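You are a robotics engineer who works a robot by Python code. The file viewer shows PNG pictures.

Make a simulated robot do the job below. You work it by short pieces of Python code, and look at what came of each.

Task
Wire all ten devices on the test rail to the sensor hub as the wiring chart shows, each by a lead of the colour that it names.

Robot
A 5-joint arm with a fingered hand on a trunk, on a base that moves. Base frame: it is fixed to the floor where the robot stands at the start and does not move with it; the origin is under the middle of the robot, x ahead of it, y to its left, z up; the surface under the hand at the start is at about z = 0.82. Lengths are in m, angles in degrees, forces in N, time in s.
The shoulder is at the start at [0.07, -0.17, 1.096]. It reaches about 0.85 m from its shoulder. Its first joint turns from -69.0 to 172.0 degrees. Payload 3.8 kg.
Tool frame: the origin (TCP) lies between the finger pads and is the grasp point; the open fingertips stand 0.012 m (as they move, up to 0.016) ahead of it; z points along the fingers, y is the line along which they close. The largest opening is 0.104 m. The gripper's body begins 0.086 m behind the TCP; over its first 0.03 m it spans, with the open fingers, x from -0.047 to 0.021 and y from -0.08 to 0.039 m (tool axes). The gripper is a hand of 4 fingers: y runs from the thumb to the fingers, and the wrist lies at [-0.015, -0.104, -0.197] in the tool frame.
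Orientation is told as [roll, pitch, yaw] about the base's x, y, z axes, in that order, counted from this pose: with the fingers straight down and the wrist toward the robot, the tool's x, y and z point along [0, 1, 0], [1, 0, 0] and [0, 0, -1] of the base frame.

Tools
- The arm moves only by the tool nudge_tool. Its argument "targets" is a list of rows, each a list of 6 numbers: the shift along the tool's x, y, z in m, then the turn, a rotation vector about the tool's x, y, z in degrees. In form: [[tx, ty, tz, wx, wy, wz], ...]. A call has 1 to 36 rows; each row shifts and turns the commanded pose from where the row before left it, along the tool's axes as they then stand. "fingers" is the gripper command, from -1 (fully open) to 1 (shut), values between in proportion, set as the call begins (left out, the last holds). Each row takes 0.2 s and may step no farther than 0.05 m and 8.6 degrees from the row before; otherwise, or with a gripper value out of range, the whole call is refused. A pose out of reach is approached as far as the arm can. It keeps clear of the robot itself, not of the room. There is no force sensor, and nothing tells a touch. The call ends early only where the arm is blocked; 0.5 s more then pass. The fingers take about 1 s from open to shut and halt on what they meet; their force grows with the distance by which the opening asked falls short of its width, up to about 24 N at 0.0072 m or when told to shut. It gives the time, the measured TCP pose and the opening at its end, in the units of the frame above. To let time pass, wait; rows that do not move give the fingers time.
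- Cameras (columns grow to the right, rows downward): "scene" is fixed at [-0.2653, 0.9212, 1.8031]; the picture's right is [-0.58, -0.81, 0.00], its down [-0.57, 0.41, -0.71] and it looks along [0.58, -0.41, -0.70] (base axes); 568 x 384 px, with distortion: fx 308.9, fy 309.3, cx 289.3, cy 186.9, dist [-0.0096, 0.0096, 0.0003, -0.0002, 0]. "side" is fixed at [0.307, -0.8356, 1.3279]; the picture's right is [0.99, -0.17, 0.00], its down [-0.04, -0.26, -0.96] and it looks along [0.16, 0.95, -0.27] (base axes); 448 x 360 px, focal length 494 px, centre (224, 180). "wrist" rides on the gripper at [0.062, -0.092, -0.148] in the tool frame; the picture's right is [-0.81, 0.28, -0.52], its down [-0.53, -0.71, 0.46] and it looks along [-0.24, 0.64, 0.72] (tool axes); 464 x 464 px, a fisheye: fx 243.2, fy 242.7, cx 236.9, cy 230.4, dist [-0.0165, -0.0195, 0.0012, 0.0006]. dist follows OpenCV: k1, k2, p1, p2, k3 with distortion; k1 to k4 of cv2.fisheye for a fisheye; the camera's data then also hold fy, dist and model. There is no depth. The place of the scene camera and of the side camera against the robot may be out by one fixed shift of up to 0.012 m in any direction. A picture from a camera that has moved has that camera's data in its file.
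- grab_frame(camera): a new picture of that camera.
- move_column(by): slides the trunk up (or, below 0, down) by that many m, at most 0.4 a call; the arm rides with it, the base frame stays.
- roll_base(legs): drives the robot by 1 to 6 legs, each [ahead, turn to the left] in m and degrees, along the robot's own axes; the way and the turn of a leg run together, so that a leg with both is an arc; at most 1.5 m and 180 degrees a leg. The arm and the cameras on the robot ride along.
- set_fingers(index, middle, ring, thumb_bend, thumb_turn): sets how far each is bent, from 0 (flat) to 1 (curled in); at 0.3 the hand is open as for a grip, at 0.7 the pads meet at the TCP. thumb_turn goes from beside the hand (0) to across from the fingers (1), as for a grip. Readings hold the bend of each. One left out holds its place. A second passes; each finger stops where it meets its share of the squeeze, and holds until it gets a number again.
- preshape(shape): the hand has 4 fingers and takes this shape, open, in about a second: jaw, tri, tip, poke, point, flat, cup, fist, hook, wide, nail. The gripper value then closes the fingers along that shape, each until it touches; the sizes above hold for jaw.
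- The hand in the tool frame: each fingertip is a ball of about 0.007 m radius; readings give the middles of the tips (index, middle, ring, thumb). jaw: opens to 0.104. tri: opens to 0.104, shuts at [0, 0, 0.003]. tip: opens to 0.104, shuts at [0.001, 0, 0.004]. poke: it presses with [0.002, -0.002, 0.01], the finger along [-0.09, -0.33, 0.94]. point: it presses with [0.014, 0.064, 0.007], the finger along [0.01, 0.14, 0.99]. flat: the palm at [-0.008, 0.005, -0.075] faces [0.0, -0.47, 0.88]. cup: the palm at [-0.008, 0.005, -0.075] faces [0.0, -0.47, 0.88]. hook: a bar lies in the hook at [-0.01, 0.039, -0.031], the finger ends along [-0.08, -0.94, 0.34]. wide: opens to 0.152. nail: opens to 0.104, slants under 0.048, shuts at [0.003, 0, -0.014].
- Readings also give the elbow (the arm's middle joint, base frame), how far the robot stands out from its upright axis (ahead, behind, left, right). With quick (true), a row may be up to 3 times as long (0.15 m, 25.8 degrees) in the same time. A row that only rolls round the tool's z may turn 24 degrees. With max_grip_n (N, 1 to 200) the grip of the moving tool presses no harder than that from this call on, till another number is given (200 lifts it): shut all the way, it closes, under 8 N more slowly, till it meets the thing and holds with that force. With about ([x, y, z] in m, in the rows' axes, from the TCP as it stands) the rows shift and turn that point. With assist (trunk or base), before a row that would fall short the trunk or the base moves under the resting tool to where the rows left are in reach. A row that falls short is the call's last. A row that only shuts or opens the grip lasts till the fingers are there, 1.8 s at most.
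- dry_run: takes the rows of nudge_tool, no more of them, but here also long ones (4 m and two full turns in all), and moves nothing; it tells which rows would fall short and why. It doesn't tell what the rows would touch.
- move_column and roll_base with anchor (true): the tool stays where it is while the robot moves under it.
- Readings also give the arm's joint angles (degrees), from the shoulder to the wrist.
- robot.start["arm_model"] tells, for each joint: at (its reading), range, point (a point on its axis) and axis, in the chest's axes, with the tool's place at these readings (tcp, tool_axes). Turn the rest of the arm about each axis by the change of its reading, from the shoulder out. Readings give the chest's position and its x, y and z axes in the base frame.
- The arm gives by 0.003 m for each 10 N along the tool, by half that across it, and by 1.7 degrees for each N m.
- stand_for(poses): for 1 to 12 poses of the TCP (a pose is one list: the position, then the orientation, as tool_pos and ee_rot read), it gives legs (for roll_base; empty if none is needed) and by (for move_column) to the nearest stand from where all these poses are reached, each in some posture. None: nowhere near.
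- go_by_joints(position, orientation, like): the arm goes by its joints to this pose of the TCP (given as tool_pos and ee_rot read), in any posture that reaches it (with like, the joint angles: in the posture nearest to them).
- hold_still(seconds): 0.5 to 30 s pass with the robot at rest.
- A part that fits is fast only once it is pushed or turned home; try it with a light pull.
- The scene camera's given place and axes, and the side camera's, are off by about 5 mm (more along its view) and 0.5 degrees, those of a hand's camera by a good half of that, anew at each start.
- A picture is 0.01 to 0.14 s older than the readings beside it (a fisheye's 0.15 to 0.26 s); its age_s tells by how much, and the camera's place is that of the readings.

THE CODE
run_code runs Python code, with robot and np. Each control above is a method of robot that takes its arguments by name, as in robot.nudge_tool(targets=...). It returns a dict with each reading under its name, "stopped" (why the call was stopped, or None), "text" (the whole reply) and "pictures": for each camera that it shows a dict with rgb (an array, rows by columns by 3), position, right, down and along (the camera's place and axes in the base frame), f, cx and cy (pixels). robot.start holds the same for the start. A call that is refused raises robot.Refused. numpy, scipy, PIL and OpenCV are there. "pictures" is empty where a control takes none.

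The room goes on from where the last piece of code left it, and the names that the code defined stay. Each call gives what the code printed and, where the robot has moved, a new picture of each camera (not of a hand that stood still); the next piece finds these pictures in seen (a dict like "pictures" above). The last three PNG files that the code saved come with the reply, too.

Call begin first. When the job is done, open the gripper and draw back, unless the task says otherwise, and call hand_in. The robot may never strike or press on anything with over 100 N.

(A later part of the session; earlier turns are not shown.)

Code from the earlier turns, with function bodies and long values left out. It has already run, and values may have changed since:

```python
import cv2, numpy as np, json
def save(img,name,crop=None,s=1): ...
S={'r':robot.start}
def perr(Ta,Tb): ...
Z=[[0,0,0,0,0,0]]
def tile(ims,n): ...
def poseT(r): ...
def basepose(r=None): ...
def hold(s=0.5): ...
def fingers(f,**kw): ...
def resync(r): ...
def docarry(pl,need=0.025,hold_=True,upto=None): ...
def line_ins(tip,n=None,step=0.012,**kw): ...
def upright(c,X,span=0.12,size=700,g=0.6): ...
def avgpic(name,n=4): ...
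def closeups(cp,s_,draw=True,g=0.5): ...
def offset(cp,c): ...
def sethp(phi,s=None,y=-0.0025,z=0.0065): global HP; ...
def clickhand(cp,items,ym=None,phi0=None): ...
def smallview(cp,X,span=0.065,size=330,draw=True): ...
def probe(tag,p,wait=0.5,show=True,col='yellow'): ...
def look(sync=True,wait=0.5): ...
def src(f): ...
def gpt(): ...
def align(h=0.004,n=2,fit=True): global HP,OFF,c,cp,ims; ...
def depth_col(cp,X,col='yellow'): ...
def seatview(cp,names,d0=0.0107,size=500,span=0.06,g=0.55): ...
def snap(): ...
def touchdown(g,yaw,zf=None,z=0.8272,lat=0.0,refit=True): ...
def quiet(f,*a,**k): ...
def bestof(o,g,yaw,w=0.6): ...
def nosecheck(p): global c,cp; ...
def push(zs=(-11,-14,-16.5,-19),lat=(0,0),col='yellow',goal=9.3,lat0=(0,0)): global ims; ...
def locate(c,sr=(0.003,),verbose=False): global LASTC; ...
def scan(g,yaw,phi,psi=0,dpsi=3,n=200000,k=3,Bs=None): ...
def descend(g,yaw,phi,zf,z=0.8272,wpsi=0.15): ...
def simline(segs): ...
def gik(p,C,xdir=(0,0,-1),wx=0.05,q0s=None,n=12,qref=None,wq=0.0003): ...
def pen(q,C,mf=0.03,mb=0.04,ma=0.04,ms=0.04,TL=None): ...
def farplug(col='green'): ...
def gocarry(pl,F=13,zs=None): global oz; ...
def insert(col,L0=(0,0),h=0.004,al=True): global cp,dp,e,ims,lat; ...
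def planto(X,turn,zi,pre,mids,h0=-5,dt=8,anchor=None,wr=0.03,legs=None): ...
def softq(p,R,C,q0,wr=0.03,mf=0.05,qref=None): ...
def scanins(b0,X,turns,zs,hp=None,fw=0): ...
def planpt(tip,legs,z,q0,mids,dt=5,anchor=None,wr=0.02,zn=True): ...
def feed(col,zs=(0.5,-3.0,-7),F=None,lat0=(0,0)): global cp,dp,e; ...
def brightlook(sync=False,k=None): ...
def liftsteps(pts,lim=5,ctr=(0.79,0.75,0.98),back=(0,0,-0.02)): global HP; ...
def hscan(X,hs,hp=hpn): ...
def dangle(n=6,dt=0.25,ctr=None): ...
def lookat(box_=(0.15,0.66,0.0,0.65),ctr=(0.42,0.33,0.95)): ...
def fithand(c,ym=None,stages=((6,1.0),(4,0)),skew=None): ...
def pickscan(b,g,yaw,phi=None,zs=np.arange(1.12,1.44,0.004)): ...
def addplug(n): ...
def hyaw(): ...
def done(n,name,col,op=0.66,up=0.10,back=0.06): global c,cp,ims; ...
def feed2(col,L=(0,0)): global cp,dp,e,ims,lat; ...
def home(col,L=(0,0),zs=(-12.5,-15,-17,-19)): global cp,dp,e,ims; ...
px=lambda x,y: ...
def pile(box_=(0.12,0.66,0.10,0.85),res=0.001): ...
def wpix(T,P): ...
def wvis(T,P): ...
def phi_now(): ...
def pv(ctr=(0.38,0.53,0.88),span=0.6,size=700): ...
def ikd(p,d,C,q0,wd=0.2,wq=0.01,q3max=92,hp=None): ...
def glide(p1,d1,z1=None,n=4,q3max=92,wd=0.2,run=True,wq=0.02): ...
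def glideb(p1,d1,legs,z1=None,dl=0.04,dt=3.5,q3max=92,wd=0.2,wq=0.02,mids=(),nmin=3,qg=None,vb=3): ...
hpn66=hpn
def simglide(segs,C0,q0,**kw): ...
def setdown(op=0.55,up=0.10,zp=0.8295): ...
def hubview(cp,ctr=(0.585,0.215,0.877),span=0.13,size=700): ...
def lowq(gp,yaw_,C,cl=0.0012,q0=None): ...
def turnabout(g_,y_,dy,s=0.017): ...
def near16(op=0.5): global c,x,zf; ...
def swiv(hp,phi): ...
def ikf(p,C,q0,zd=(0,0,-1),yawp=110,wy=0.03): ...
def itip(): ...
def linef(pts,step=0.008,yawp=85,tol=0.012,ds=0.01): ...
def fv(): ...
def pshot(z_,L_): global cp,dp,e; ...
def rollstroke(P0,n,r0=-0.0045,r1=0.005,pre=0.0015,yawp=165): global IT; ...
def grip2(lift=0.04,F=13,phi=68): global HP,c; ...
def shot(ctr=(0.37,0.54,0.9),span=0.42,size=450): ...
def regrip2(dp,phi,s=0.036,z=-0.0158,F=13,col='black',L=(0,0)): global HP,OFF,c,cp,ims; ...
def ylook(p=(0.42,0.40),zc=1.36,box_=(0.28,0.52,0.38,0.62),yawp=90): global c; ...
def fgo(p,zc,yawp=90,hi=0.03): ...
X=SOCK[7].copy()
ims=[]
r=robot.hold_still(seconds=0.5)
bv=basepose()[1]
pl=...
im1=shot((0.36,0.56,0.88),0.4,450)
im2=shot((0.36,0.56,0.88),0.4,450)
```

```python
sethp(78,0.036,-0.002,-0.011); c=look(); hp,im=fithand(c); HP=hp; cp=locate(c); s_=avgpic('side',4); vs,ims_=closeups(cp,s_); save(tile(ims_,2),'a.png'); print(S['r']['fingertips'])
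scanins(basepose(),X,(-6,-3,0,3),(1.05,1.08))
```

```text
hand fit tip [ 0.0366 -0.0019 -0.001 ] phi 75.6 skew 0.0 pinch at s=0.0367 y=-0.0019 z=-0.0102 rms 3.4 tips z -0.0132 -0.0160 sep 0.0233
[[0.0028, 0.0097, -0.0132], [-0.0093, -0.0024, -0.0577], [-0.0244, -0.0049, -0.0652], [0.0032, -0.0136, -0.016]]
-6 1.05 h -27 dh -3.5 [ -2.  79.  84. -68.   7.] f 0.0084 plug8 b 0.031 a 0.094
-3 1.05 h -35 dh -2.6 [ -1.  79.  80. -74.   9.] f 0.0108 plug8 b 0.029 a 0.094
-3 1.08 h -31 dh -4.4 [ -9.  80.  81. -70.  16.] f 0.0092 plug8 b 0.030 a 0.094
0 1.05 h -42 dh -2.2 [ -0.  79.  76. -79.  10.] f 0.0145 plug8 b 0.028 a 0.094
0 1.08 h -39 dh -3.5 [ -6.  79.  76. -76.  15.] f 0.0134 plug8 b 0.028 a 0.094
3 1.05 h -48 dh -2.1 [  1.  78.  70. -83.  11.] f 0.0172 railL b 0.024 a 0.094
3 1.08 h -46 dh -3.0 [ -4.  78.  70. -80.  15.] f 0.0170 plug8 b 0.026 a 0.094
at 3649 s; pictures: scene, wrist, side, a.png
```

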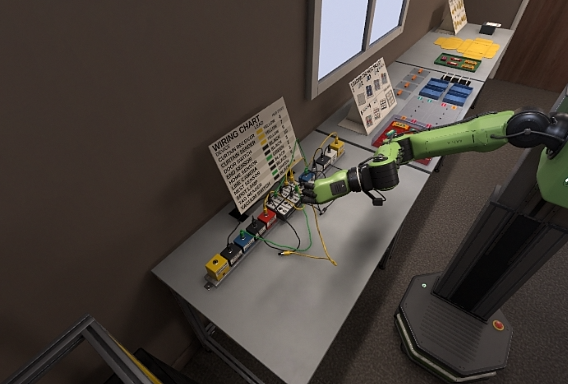

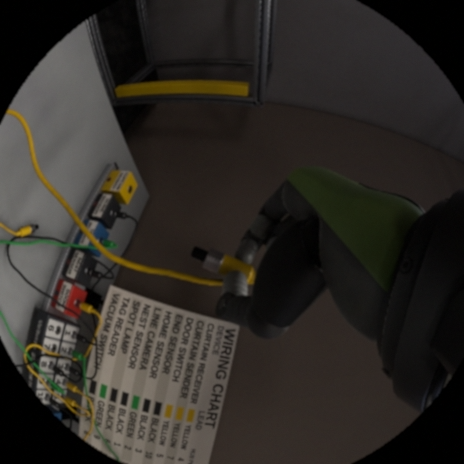

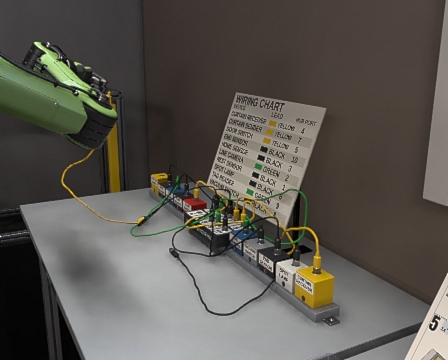

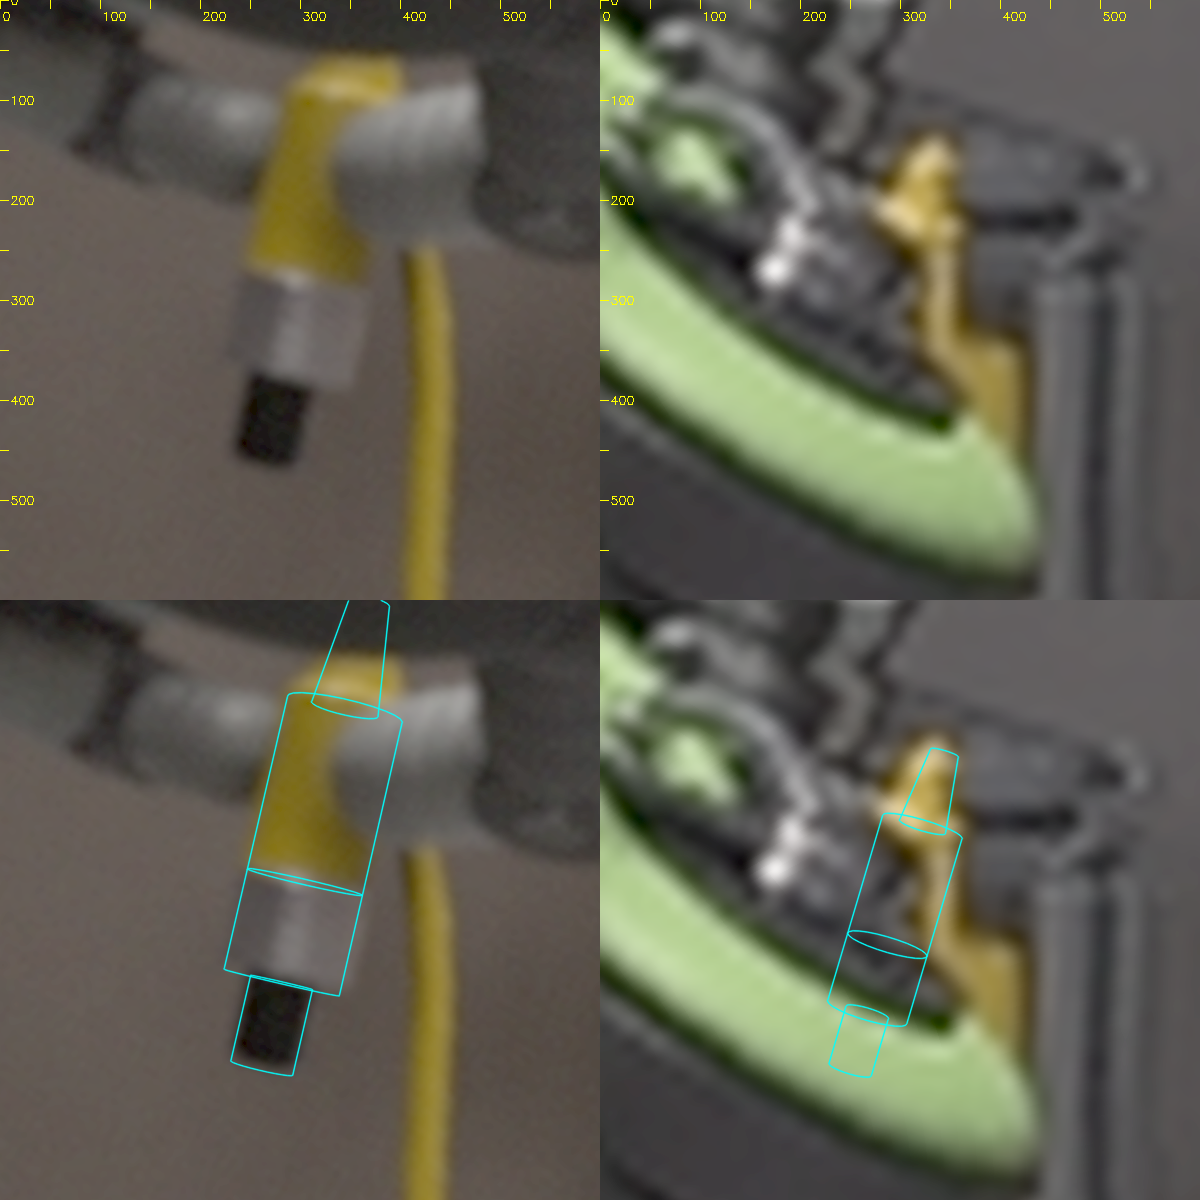

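```python
hpn=hpn66
pl=planto(X,0.01,1.06,(-0.08,0,0.09),[np.array([0.43,0.33,1.08])],h0=-40,dt=3.5,wr=0.02)
if pl['worst']>0.025:
    gocarry(pl)
    c=look(); cp=locate(c); s_=avgpic('side',6); vs,ims_=closeups(cp,s_); save(tile(ims_,2),'a.png'); print(S['r']['opening'],S['r']['fingertips'])
    ctr=np.array([0.52,0.28,0.90]); sc=avgpic('scene',3)
    save(np.hstack([upright(cp,ctr,0.30,620,0.5)['rgb'],upright(s_,ctr,0.40,620,0.7)['rgb'],upright(sc,ctr,0.45,620,0.7)['rgb']]),'b.png')
```

```text
h [-41.1439] [ -2.  79.  75. -78.  12.]
end q [  11.   80.   92. -104.   -0.] [0.507 0.25  0.998]
0 [0 0] z 1.29 [ 16.  61. 106. -88.  -4.] [0.39 0.4  1.19] [0.39 0.4  1.14] rot 1 d [-0.2  0.1 -1. ] clr 0.225
1 [0 0] z 1.25 [ 15.  65. 106. -92.  -3.] [0.41 0.38 1.16] [0.41 0.38 1.11] rot 2 d [-0.2  0.1 -1. ] clr 0.188
2 [0 0] z 1.20 [ 13.  69. 105. -95.  -3.] [0.43 0.35 1.12] [0.43 0.35 1.07] rot 4 d [-0.1  0.1 -1. ] clr 0.151
3 [0 0] z 1.15 [ 10.  73. 103. -96.  -3.] [0.45 0.33 1.09] [0.45 0.33 1.04] rot 7 d [-0.1  0.  -1. ] clr 0.113
4 [0 0] z 1.11 [  8.  77.  99. -97.  -2.] [0.48 0.3  1.06] [0.48 0.3  1.02] rot 8 d [-0. -0. -1.] clr 0.073
5 [0 0] z 1.06 [  7.  81.  94. -97.  -2.] [0.51 0.28 1.03] [0.51 0.28 0.99] rot 8 d [ 0.  -0.1 -1. ] clr 0.040
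steps 6 worst 0.040 last 0.034 dq [ 4. -0. -2. -7.  2.] box [0.39 0.28 0.99] [0.51 0.41 1.19]
t 3662.1 stop None tcp [0.5076 0.2772 0.9893] open 0.0058 q [  7.4  80.7  93.6 -97.2  -2.7] chest [-0.2213 -0.0691  1.0603] hd 90.00
hand fit tip [ 0.036  -0.0019 -0.0006] phi 73.4 skew 0.0 pinch at s=0.0365 y=-0.0019 z=-0.0111 rms 9.1 tips z -0.0132 -0.0160 sep 0.0233
z 1.00 h -45 dh -0.3 [ 11.  78.  74. -83.   1.] f 0.015 plug8 b 0.028 a 0.054 s 0.279 side 0.019
z 1.03 h -44 dh -1.4 [  6.  78.  74. -82.   5.] f 0.016 plug8 b 0.029 a 0.076 s 0.278 side 0.019
z 1.06 h -43 dh -2.2 [  1.  77.  74. -79.  10.] f 0.013 plug8 b 0.030 a 0.100 s 0.277 side 0.018
z 1.09 h -40 dh -3.5 [ -4.  77.  75. -75.  15.] f 0.013 plug8 b 0.031 a 0.100 s 0.277 side 0.017
z 1.12 h -35 dh -5.7 [-12.  78.  75. -70.  21.] f 0.010 plug8 b 0.032 a 0.100 s 0.278 side 0.015
0.0058 [[0.0028, 0.0097, -0.0132], [-0.0093, -0.0024, -0.0577], [-0.0244, -0.0049, -0.0652], [0.0032, -0.0136, -0.016]]
at 3664 s; pictures: scene, wrist, side, h.png, a.png, b.png
```

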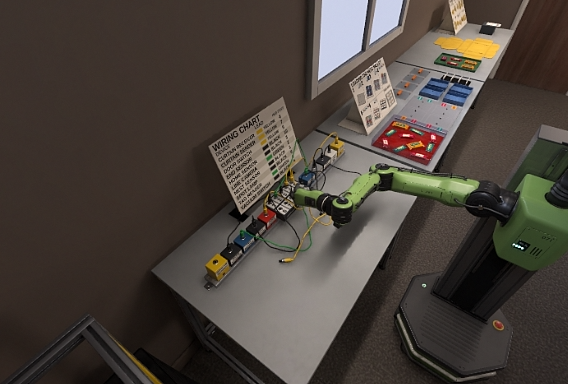

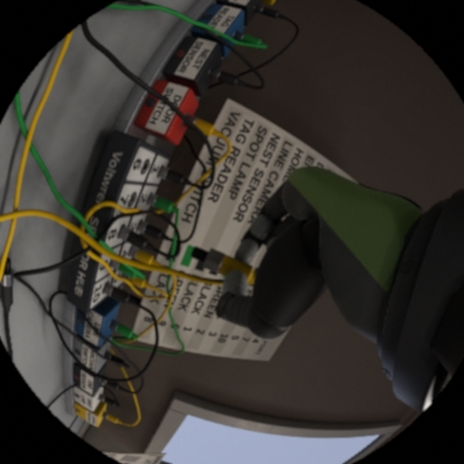

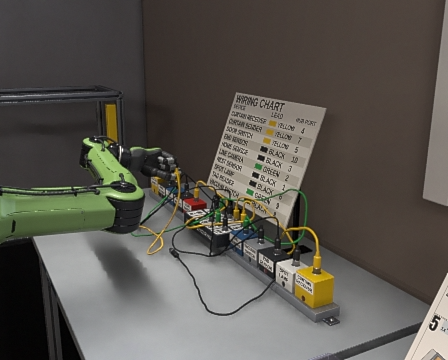

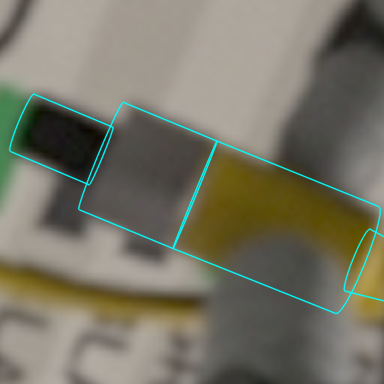

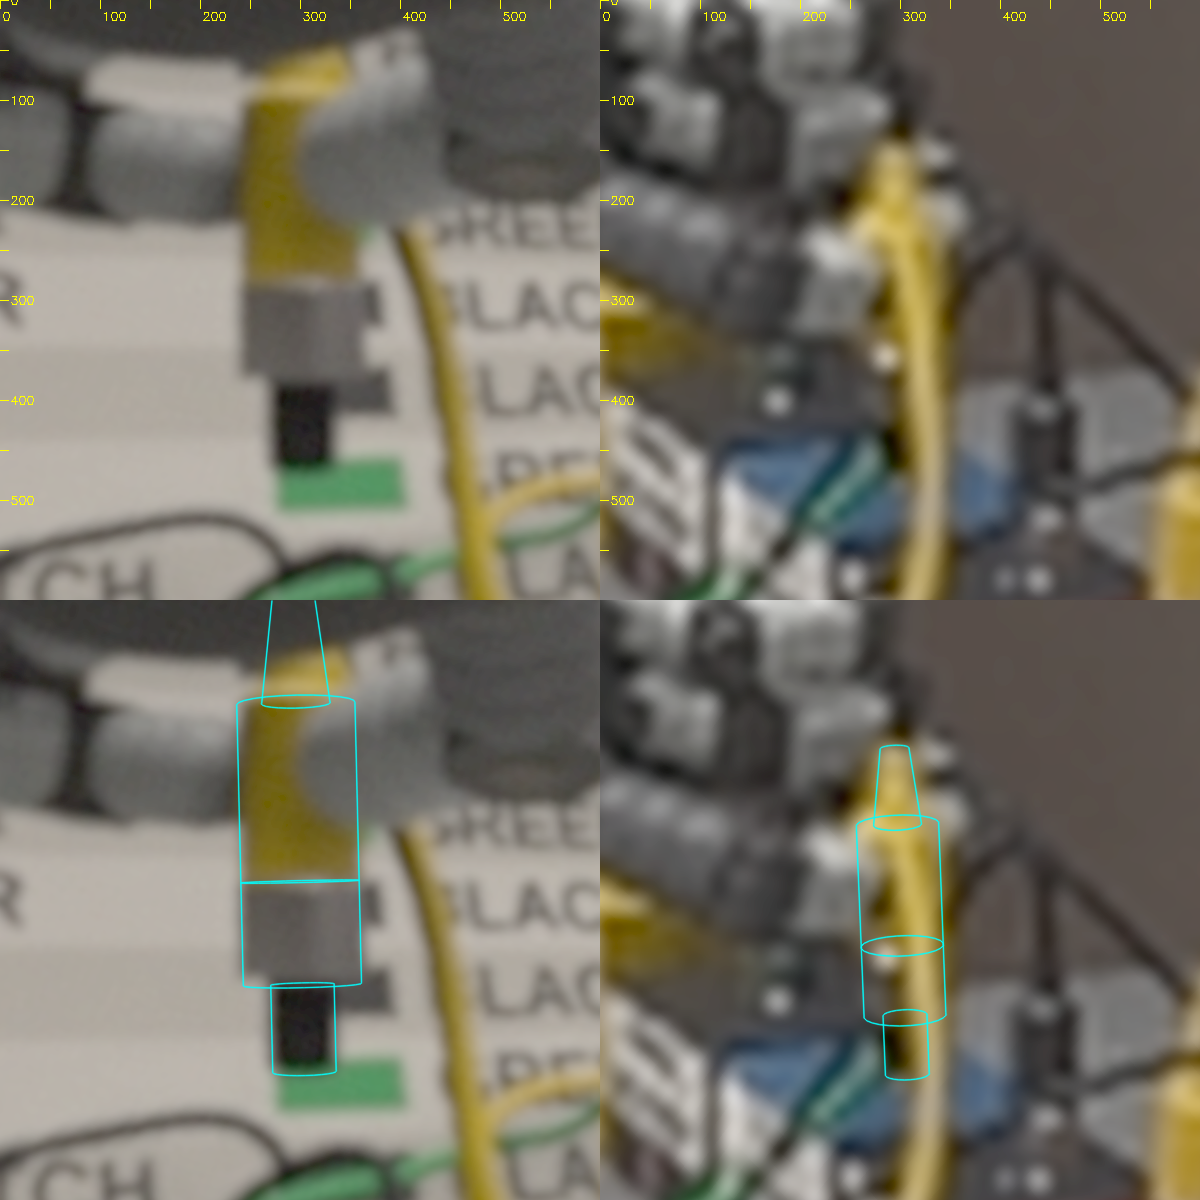

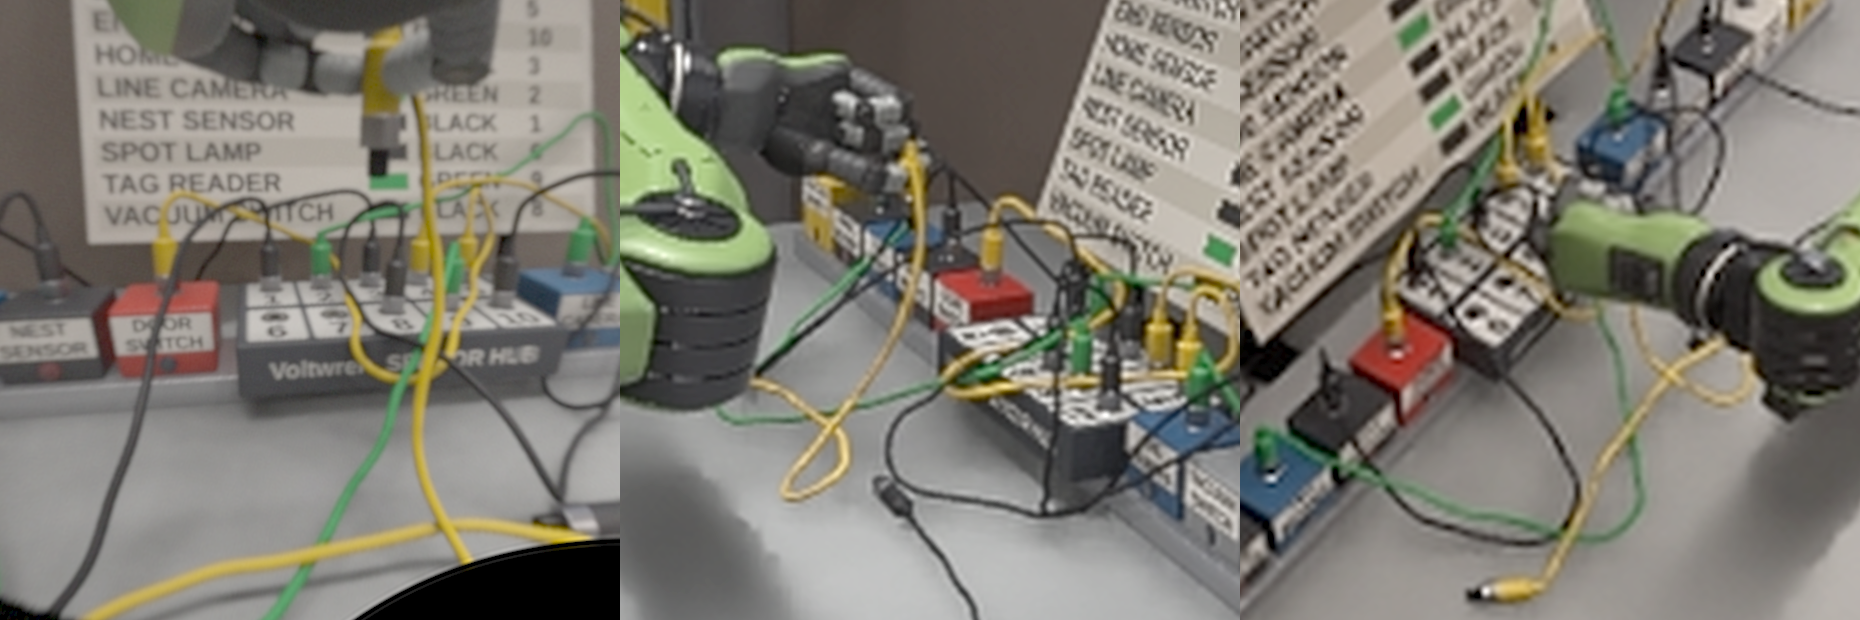

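```python
HP=clickhand(cp,[(vs[0],np.array([304,466]),(299,190),0.0003),(vs[1],np.array([301,470]),(293,170),0.0006)],phi0=75); OFF=offset(cp,c)
line_ins(X+[-0.03,0.003,0.075]-OFF); line_ins(X+[0,0.003,0.05]-OFF); line_ins(X+[0,0.003,0.022]-OFF)
c=look(); cp=locate(c); s_=avgpic('side',6); sc=avgpic('scene',4); ctr=X+[0,0,0.02]
save(np.hstack([upright(cp,ctr,0.14,620,0.5)['rgb'],upright(s_,ctr,0.16,620,0.7)['rgb'],upright(sc,ctr,0.25,620,0.7)['rgb']]),'b.png')
vs,ims_=closeups(cp,s_); save(tile(ims_,2),'a.png'); print(S['r']['opening'])
```

```text
tip [ 0.0355 -0.0025 -0.0016] phi 74.1 skew -0.2 pinch at s=0.0359 y=-0.0023 z=-0.0114 res [ 0.   0.  -0.2  0.  -0.   0.  -0.5 -0.1 -0.1  0.8]
0.0058
at 3668 s; pictures: scene, wrist, side, b.png, a.png
```

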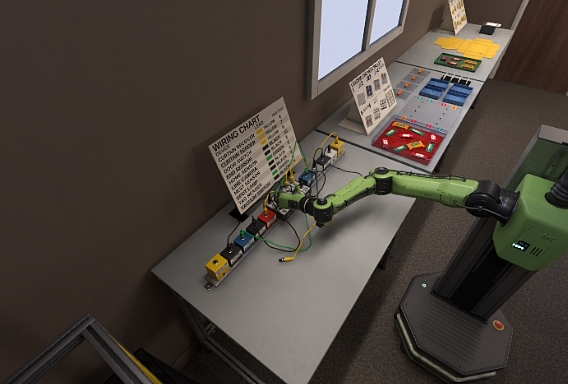

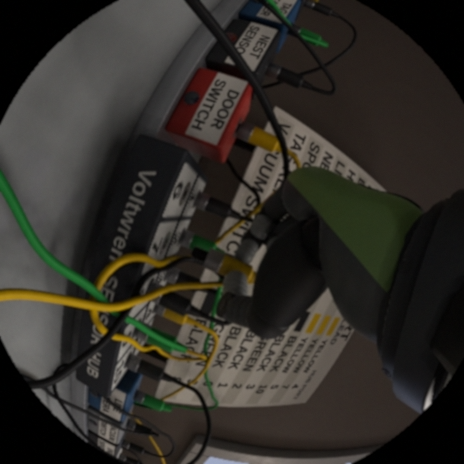

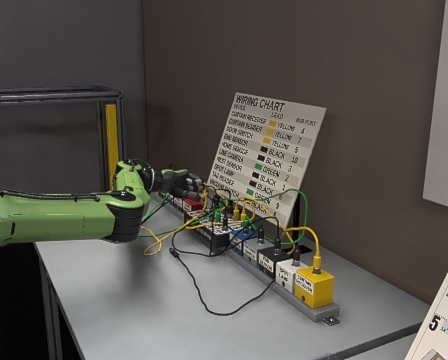

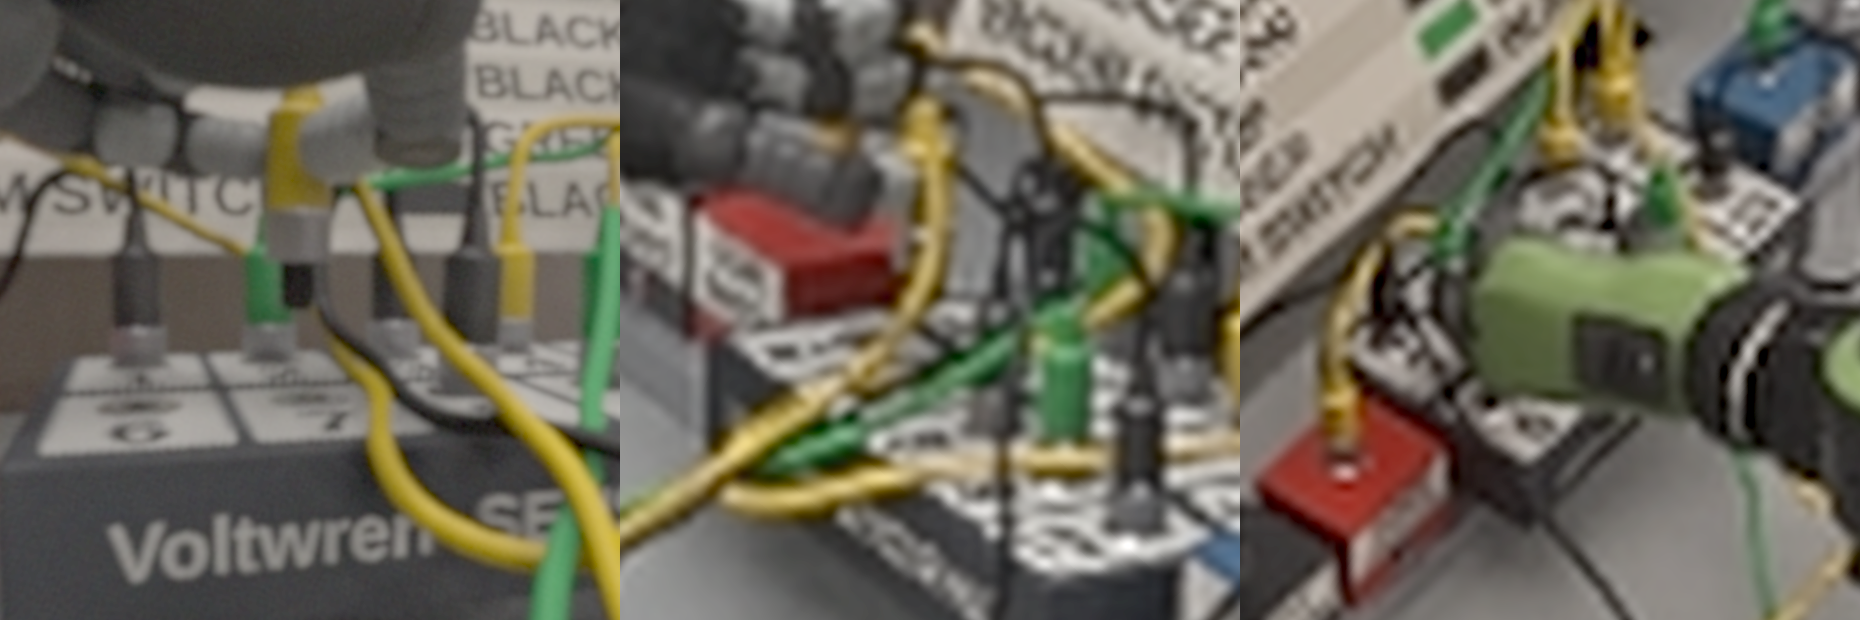

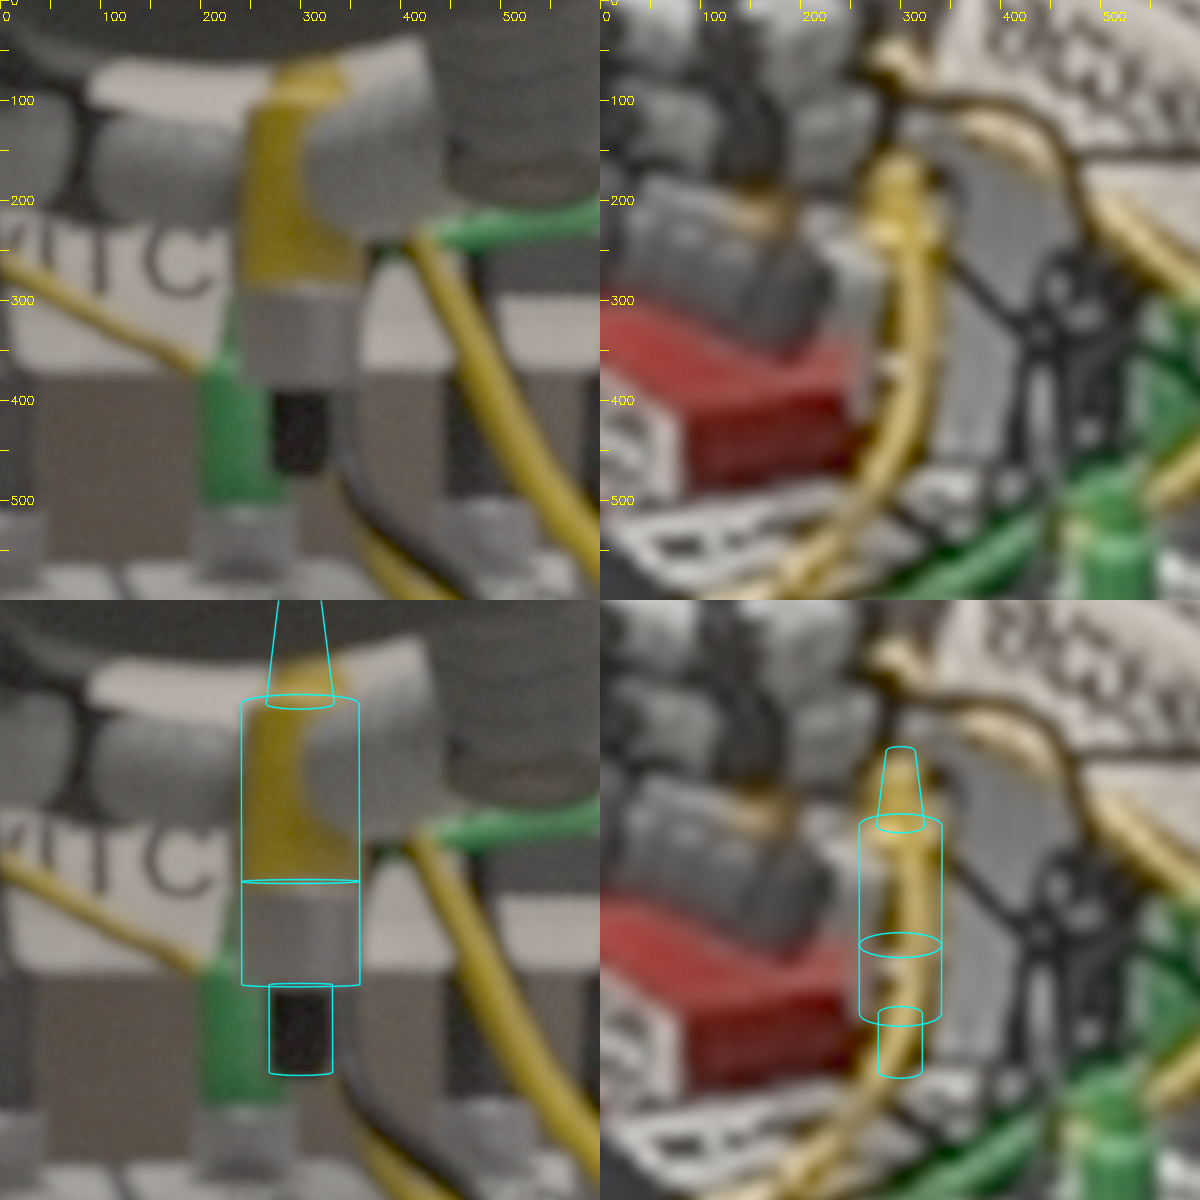

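```python
OFF=offset(cp,c); line_ins(X+[0,0,0.012]-OFF); c=look(False); cp=locate(c); e=align(0.004,3,fit=False); top=np.hstack(ims); im=nosecheck((0,0,1.5)); save(top,'b.png'); save(im,'a.png'); print(S['r']['opening'])
```

```text
tip err [0.1 0.4 3.8] d [-0.003 -0.001 -1.   ] OFF [ 1.2  0.6 -0.7]
hand [-0.4 -0.1  2.4]
wrist right [-0.2  -0.98]; side right [ 0.9  -0.44]; 0.0058
at 3671 s; pictures: scene, wrist, side, b.png, a.png
```

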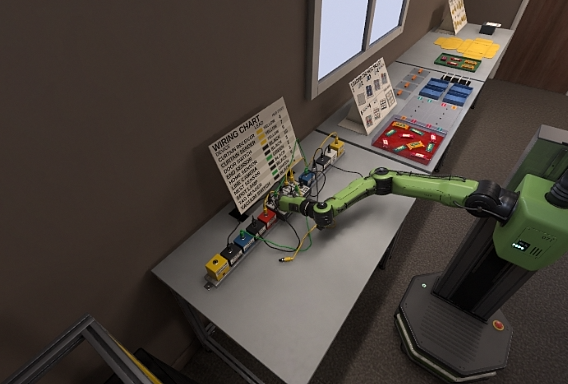

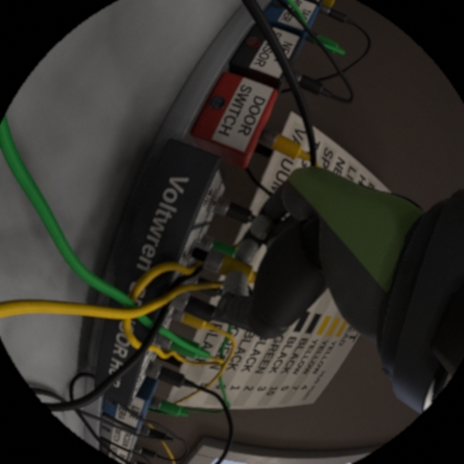

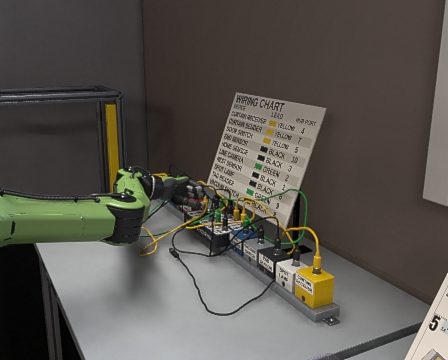

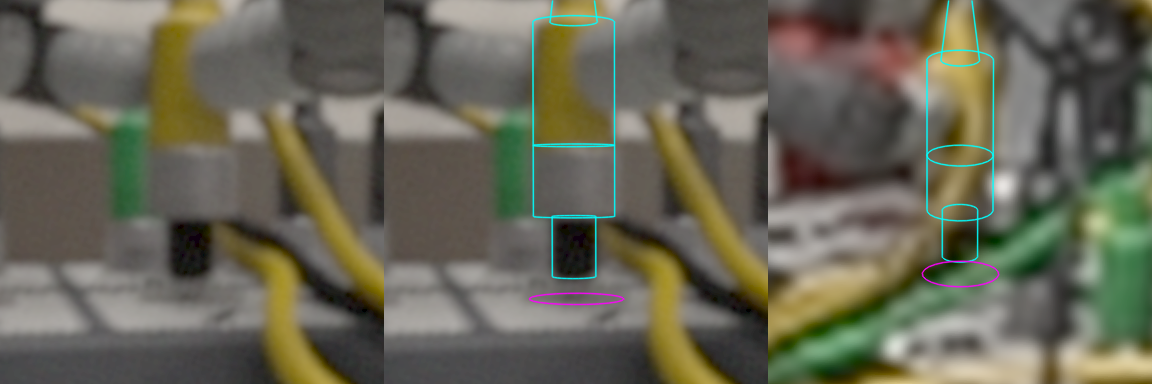

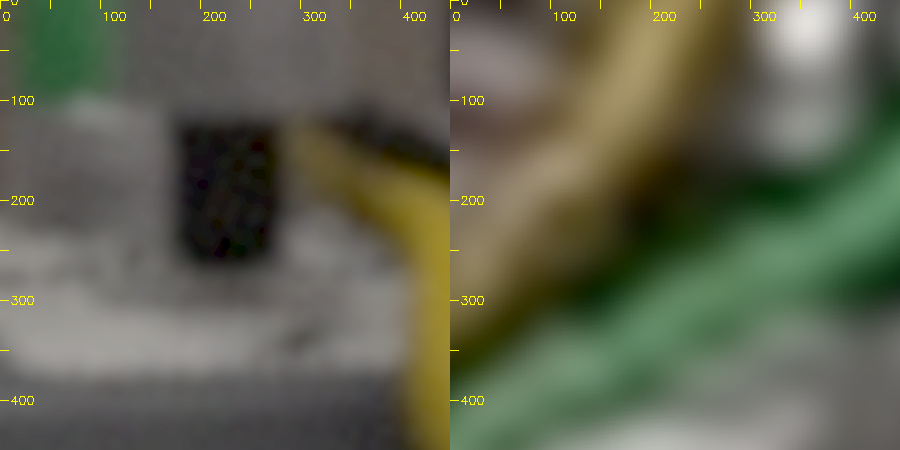

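```python
feed2('yellow',(0.3,0))
```

```text
in (np.float64(0.3), np.float64(0.0), 0.5) hand [-0.1 -0.   1.1] depth -0.7 open 0.0058 [0.0031, 0.0095, -0.0133] [0.0032, -0.0136, -0.016]
in (np.float64(0.3), np.float64(0.0), -3) hand [-0.1 -0.1 -1.4] depth 1.5 open 0.0058 [0.0031, 0.0095, -0.0133] [0.0032, -0.0136, -0.016]
in (0.2, -0.3, -6.5) hand [-0.9  0.1 -4.5] depth 4.3 open 0.0058 [0.0031, 0.0095, -0.0133] [0.0033, -0.0137, -0.0154]
in (0.4, -0.7, -9.5) hand [-0.6  0.  -5.7] depth 4.8 open 0.0059 [0.0031, 0.0095, -0.0133] [0.0033, -0.0137, -0.0154]
at 3675 s; pictures: scene, wrist, side, a.png
```

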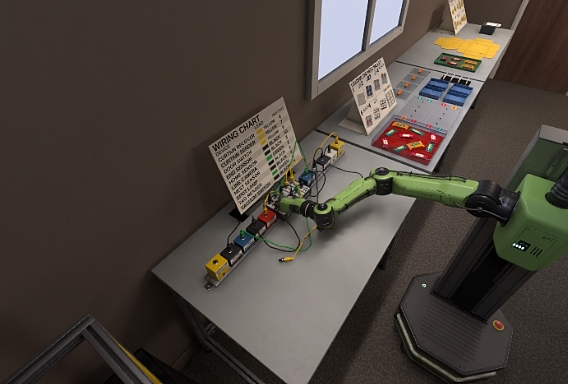

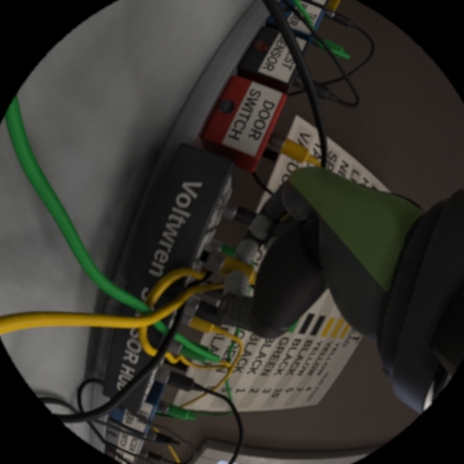

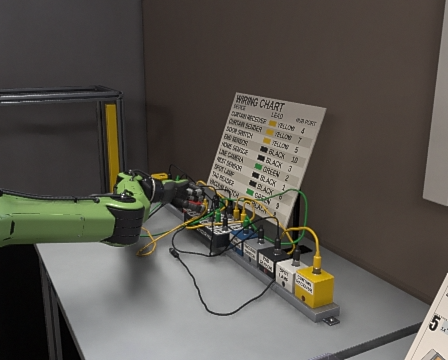

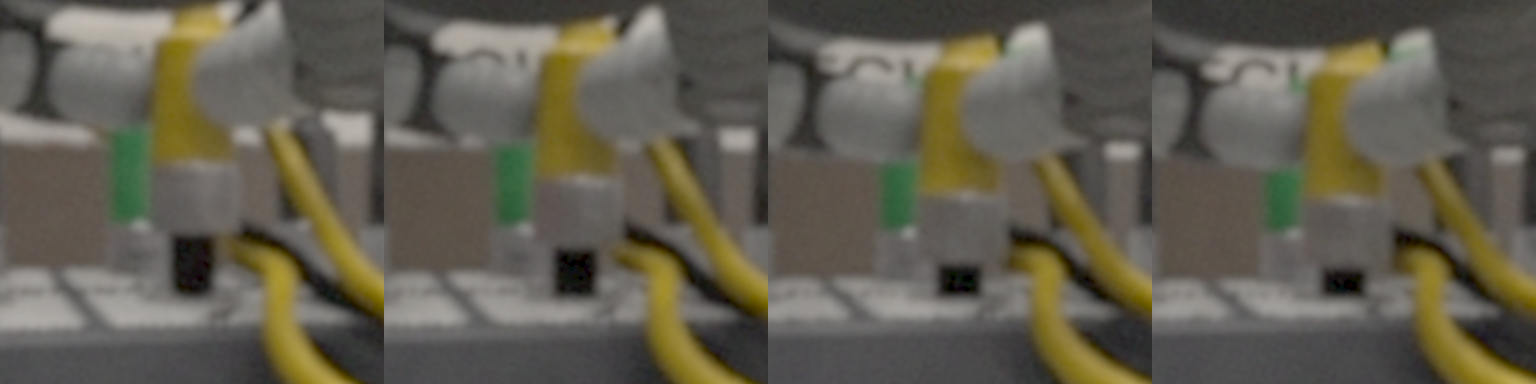

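```python
ims=[]; e,dp,cp=probe('in',(0.8,-0.9,-12),col='yellow')
line_ins(X+np.array([0.6,-0.4,-7.5])/1000-OFF,tol=0.02)
fingers(0.62); c=look(); cp=locate(c); dp=depth_col(cp,X,'yellow'); print('free depth %.1f'%dp); ims.append(smallview(cp,X,size=384,draw=False))
regrip2(dp,71,s=0.037,F=14,col='yellow',L=(0,0.3)); save(np.hstack(ims),'a.png')
```

```text
in (0.8, -0.9, -12) hand [-0.3  0.2 -7.8] depth 5.5 open 0.0058 [0.0031, 0.0095, -0.0133] [0.0013, -0.0123, -0.0146]
open 0.0215 tips [[0.0033, 0.0187, -0.0141], [-0.0091, -0.0041, -0.0472]] [0.0026, -0.0188, -0.0153]
free depth 5.5
err [ 0.6 -0.1 -0.6]
open 0.0116 tips [[0.0034, 0.012, -0.0135], [-0.0084, -0.0045, -0.0493]] [0.0033, -0.0144, -0.0151]
open 0.0094 depth 5.6 [[0.0033, 0.0106, -0.014], [-0.0089, -0.0035, -0.0583], [-0.0254, -0.0038, -0.0658], [0.0027, -0.0131, -0.0158]]
at 3683 s; pictures: scene, wrist, side, a.png
```

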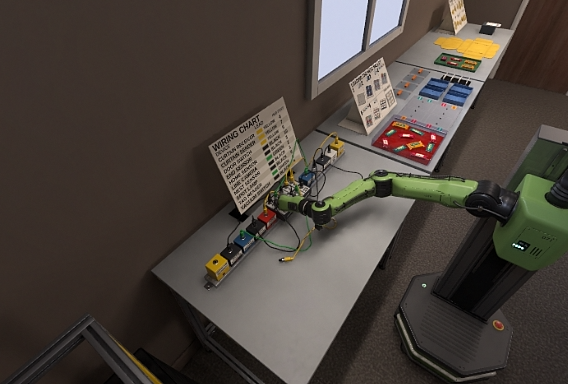

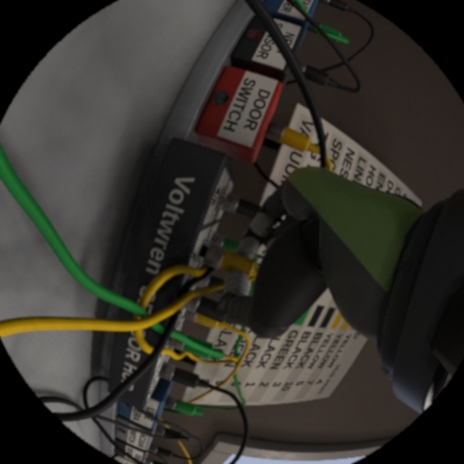

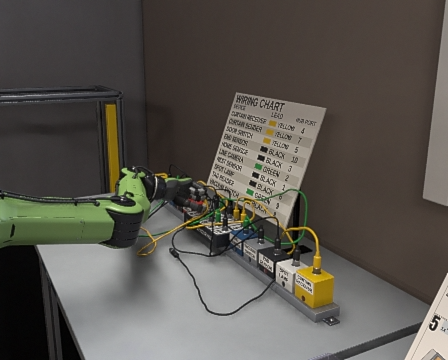

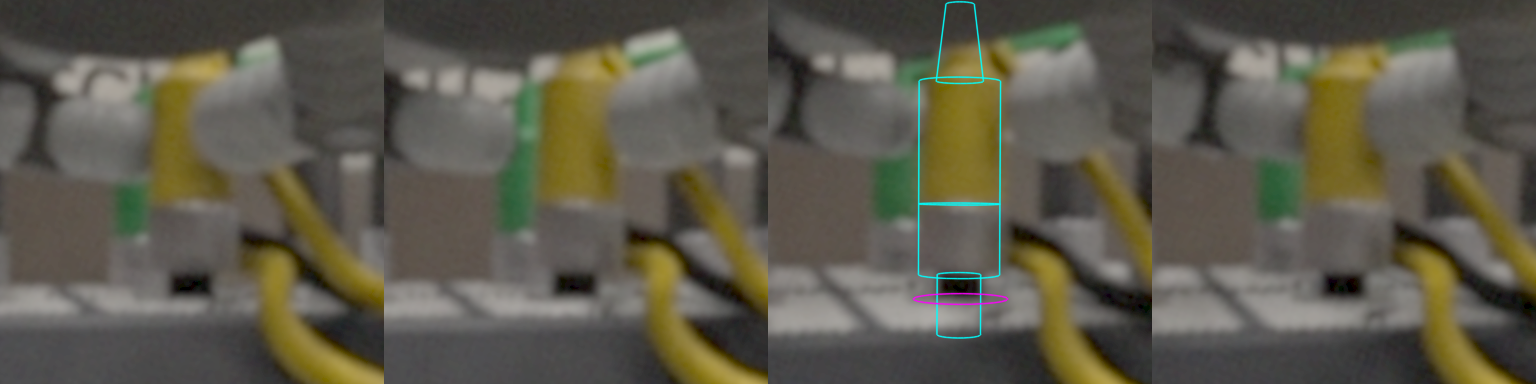

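```python
ims=[]; robot.nudge_tool(targets=Z,fingers=1.0,max_grip_n=15)
e,dp,cp=push((-9,-12,-14.5,-17,-19,-21),(0,0),'yellow',lat0=(0,0.3)); save(tile(ims,3),'a.png')
```

```text
push (0.0, 0.0, -9) hand [ 0.2 -0.3 -6.9] depth 5.6 open 0.0087 [0.0037, 0.0117, -0.0134] [0.0027, -0.0129, -0.015]
push (-0.1, 0.4, -12) hand [-0.3  0.4 -7.6] depth 6.0 open 0.0087 [0.0031, 0.0108, -0.0131] [0.0019, -0.0125, -0.0152]
push (0.0, 0.3, -14.5) hand [-0.1  0.1 -8.8] depth 6.4 open 0.0087 [0.0031, 0.0108, -0.0131] [0.0021, -0.0121, -0.0161]
push (0.1, 0.4, -17) hand [  0.2   1.  -12.5] depth 8.4 open 0.0087 [0.0031, 0.0108, -0.0131] [0.0011, -0.0134, -0.016]
push (-0.0, -0.0, -19) hand [  0.2   0.5 -14.2] depth 9.7 open 0.0087 [0.0031, 0.0108, -0.0131] [0.0011, -0.0134, -0.016]
at 3688 s; pictures: scene, wrist, side, a.png
```

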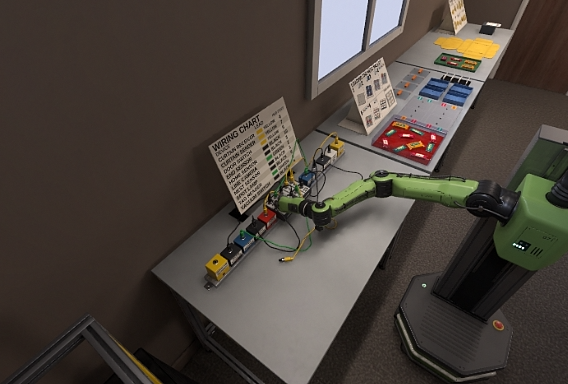

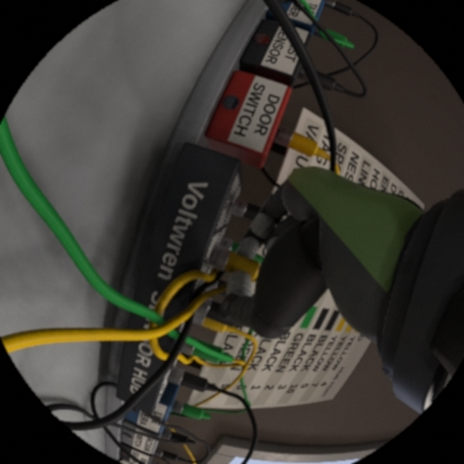

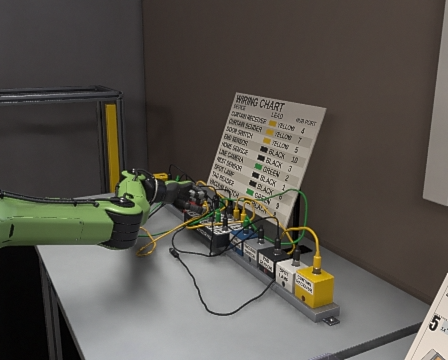

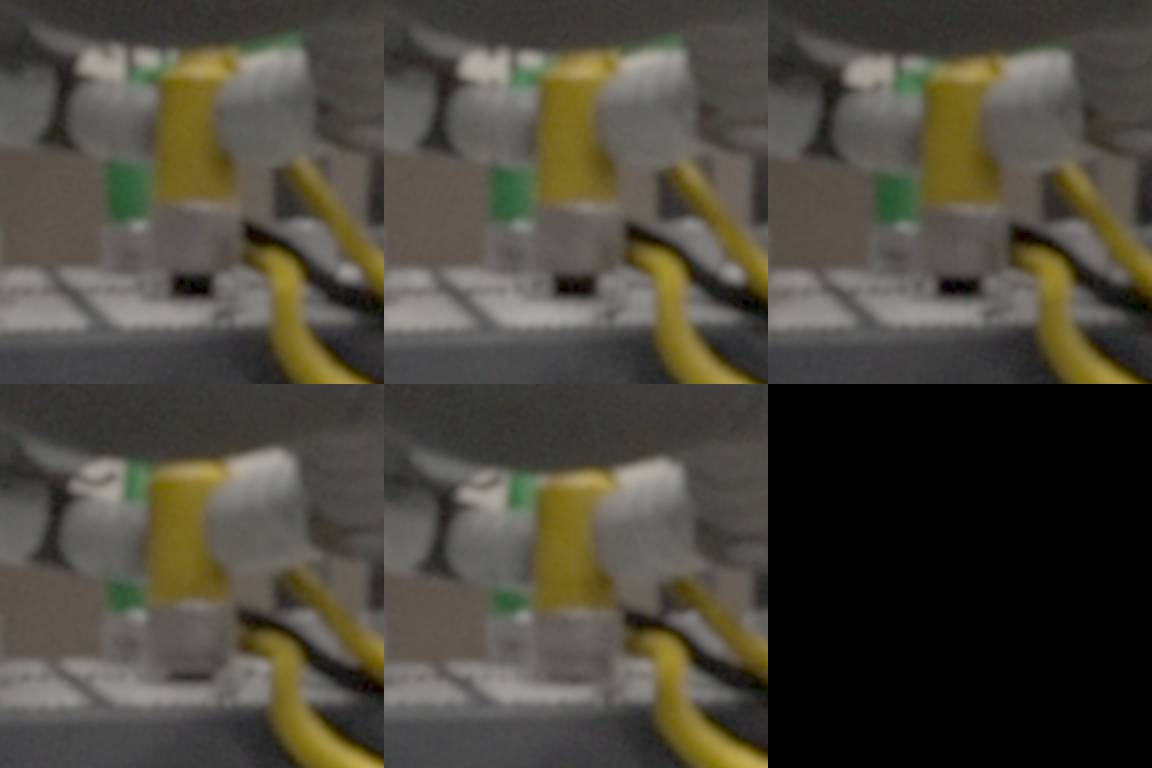

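```python
ims=[]
for z_ in (-21,-22.5): e,dp,cp=probe('push',(0,0,z_),col='yellow')
save(np.hstack(ims),'b.png')
e=np.array([0,0,e[2]+0.8])
done(7,'yellow Y','yellow',op=0.62,up=0.16,back=0.06)
```

```text
push (0, 0, -21) hand [  0.1   0.7 -15.3] depth 10.6 open 0.0087 [0.0031, 0.0108, -0.0131] [0.0011, -0.0134, -0.016]
push (0, 0, -22.5) hand [ -0.    0.7 -15.5] depth 10.6 open 0.0087 [0.0031, 0.0108, -0.0131] [0.0011, -0.0134, -0.016]
pull (0, 0, np.float64(-11.3)) hand [  0.5   0.1 -13. ] depth 10.8 open 0.008 [0.0031, 0.0108, -0.0131] [0.0029, -0.0134, -0.0157]
open 0.0229 tips [[0.0028, 0.0177, -0.0142], [-0.0079, -0.0044, -0.0483]] [0.0016, -0.0192, -0.0161]
depth open 10.2
softline end [ 12.  73.  80. -85.   3.] [0.536 0.297 0.916] x [-0.29  0.25 -0.92] z [ 0.7  -0.6  -0.38] clear 0.051 self 0.272 f 0.028
final depth 11.3
at 3700 s; pictures: scene, wrist, side, b.png, a.png
```

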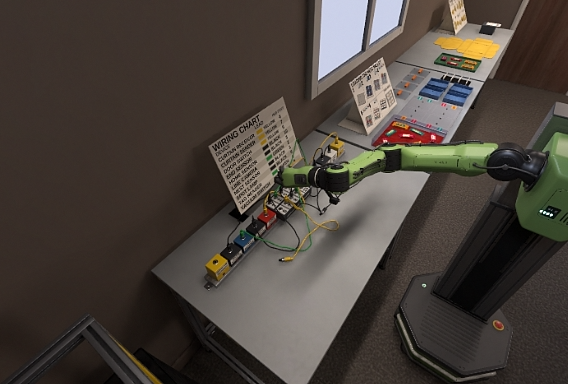

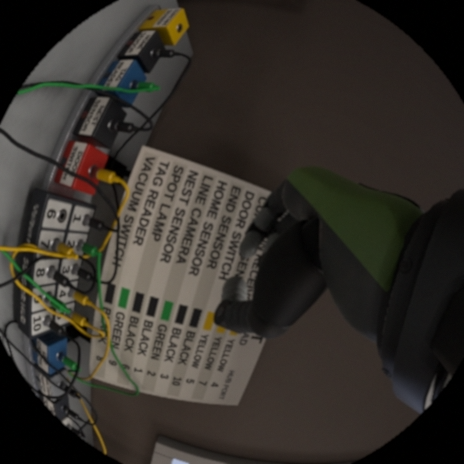

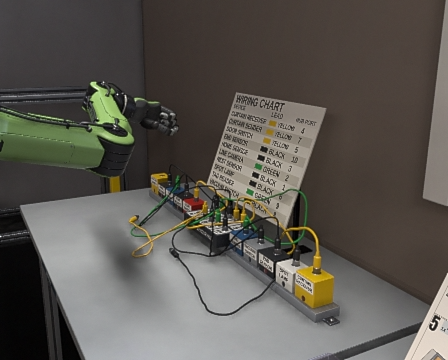

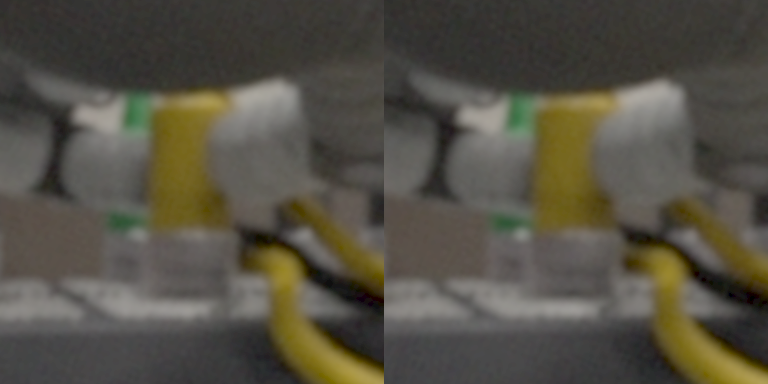

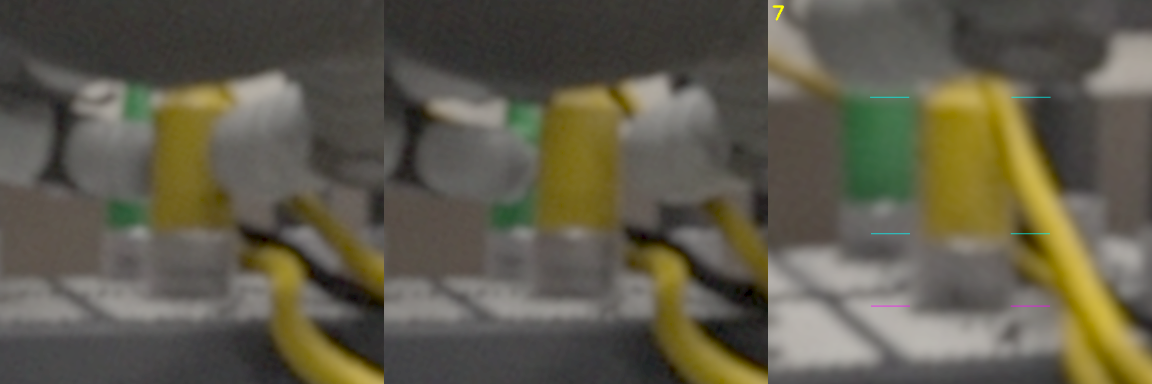

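```python
save(pile((0.28,0.66,-0.16,0.56),0.0005),'a.png')
save(upright(avgpic('side',4),np.array([0.45,0.2,0.85]),0.35,900,0.7)['rgb'],'b.png')
```

```text
at 3700 s; pictures: a.png, b.png
```

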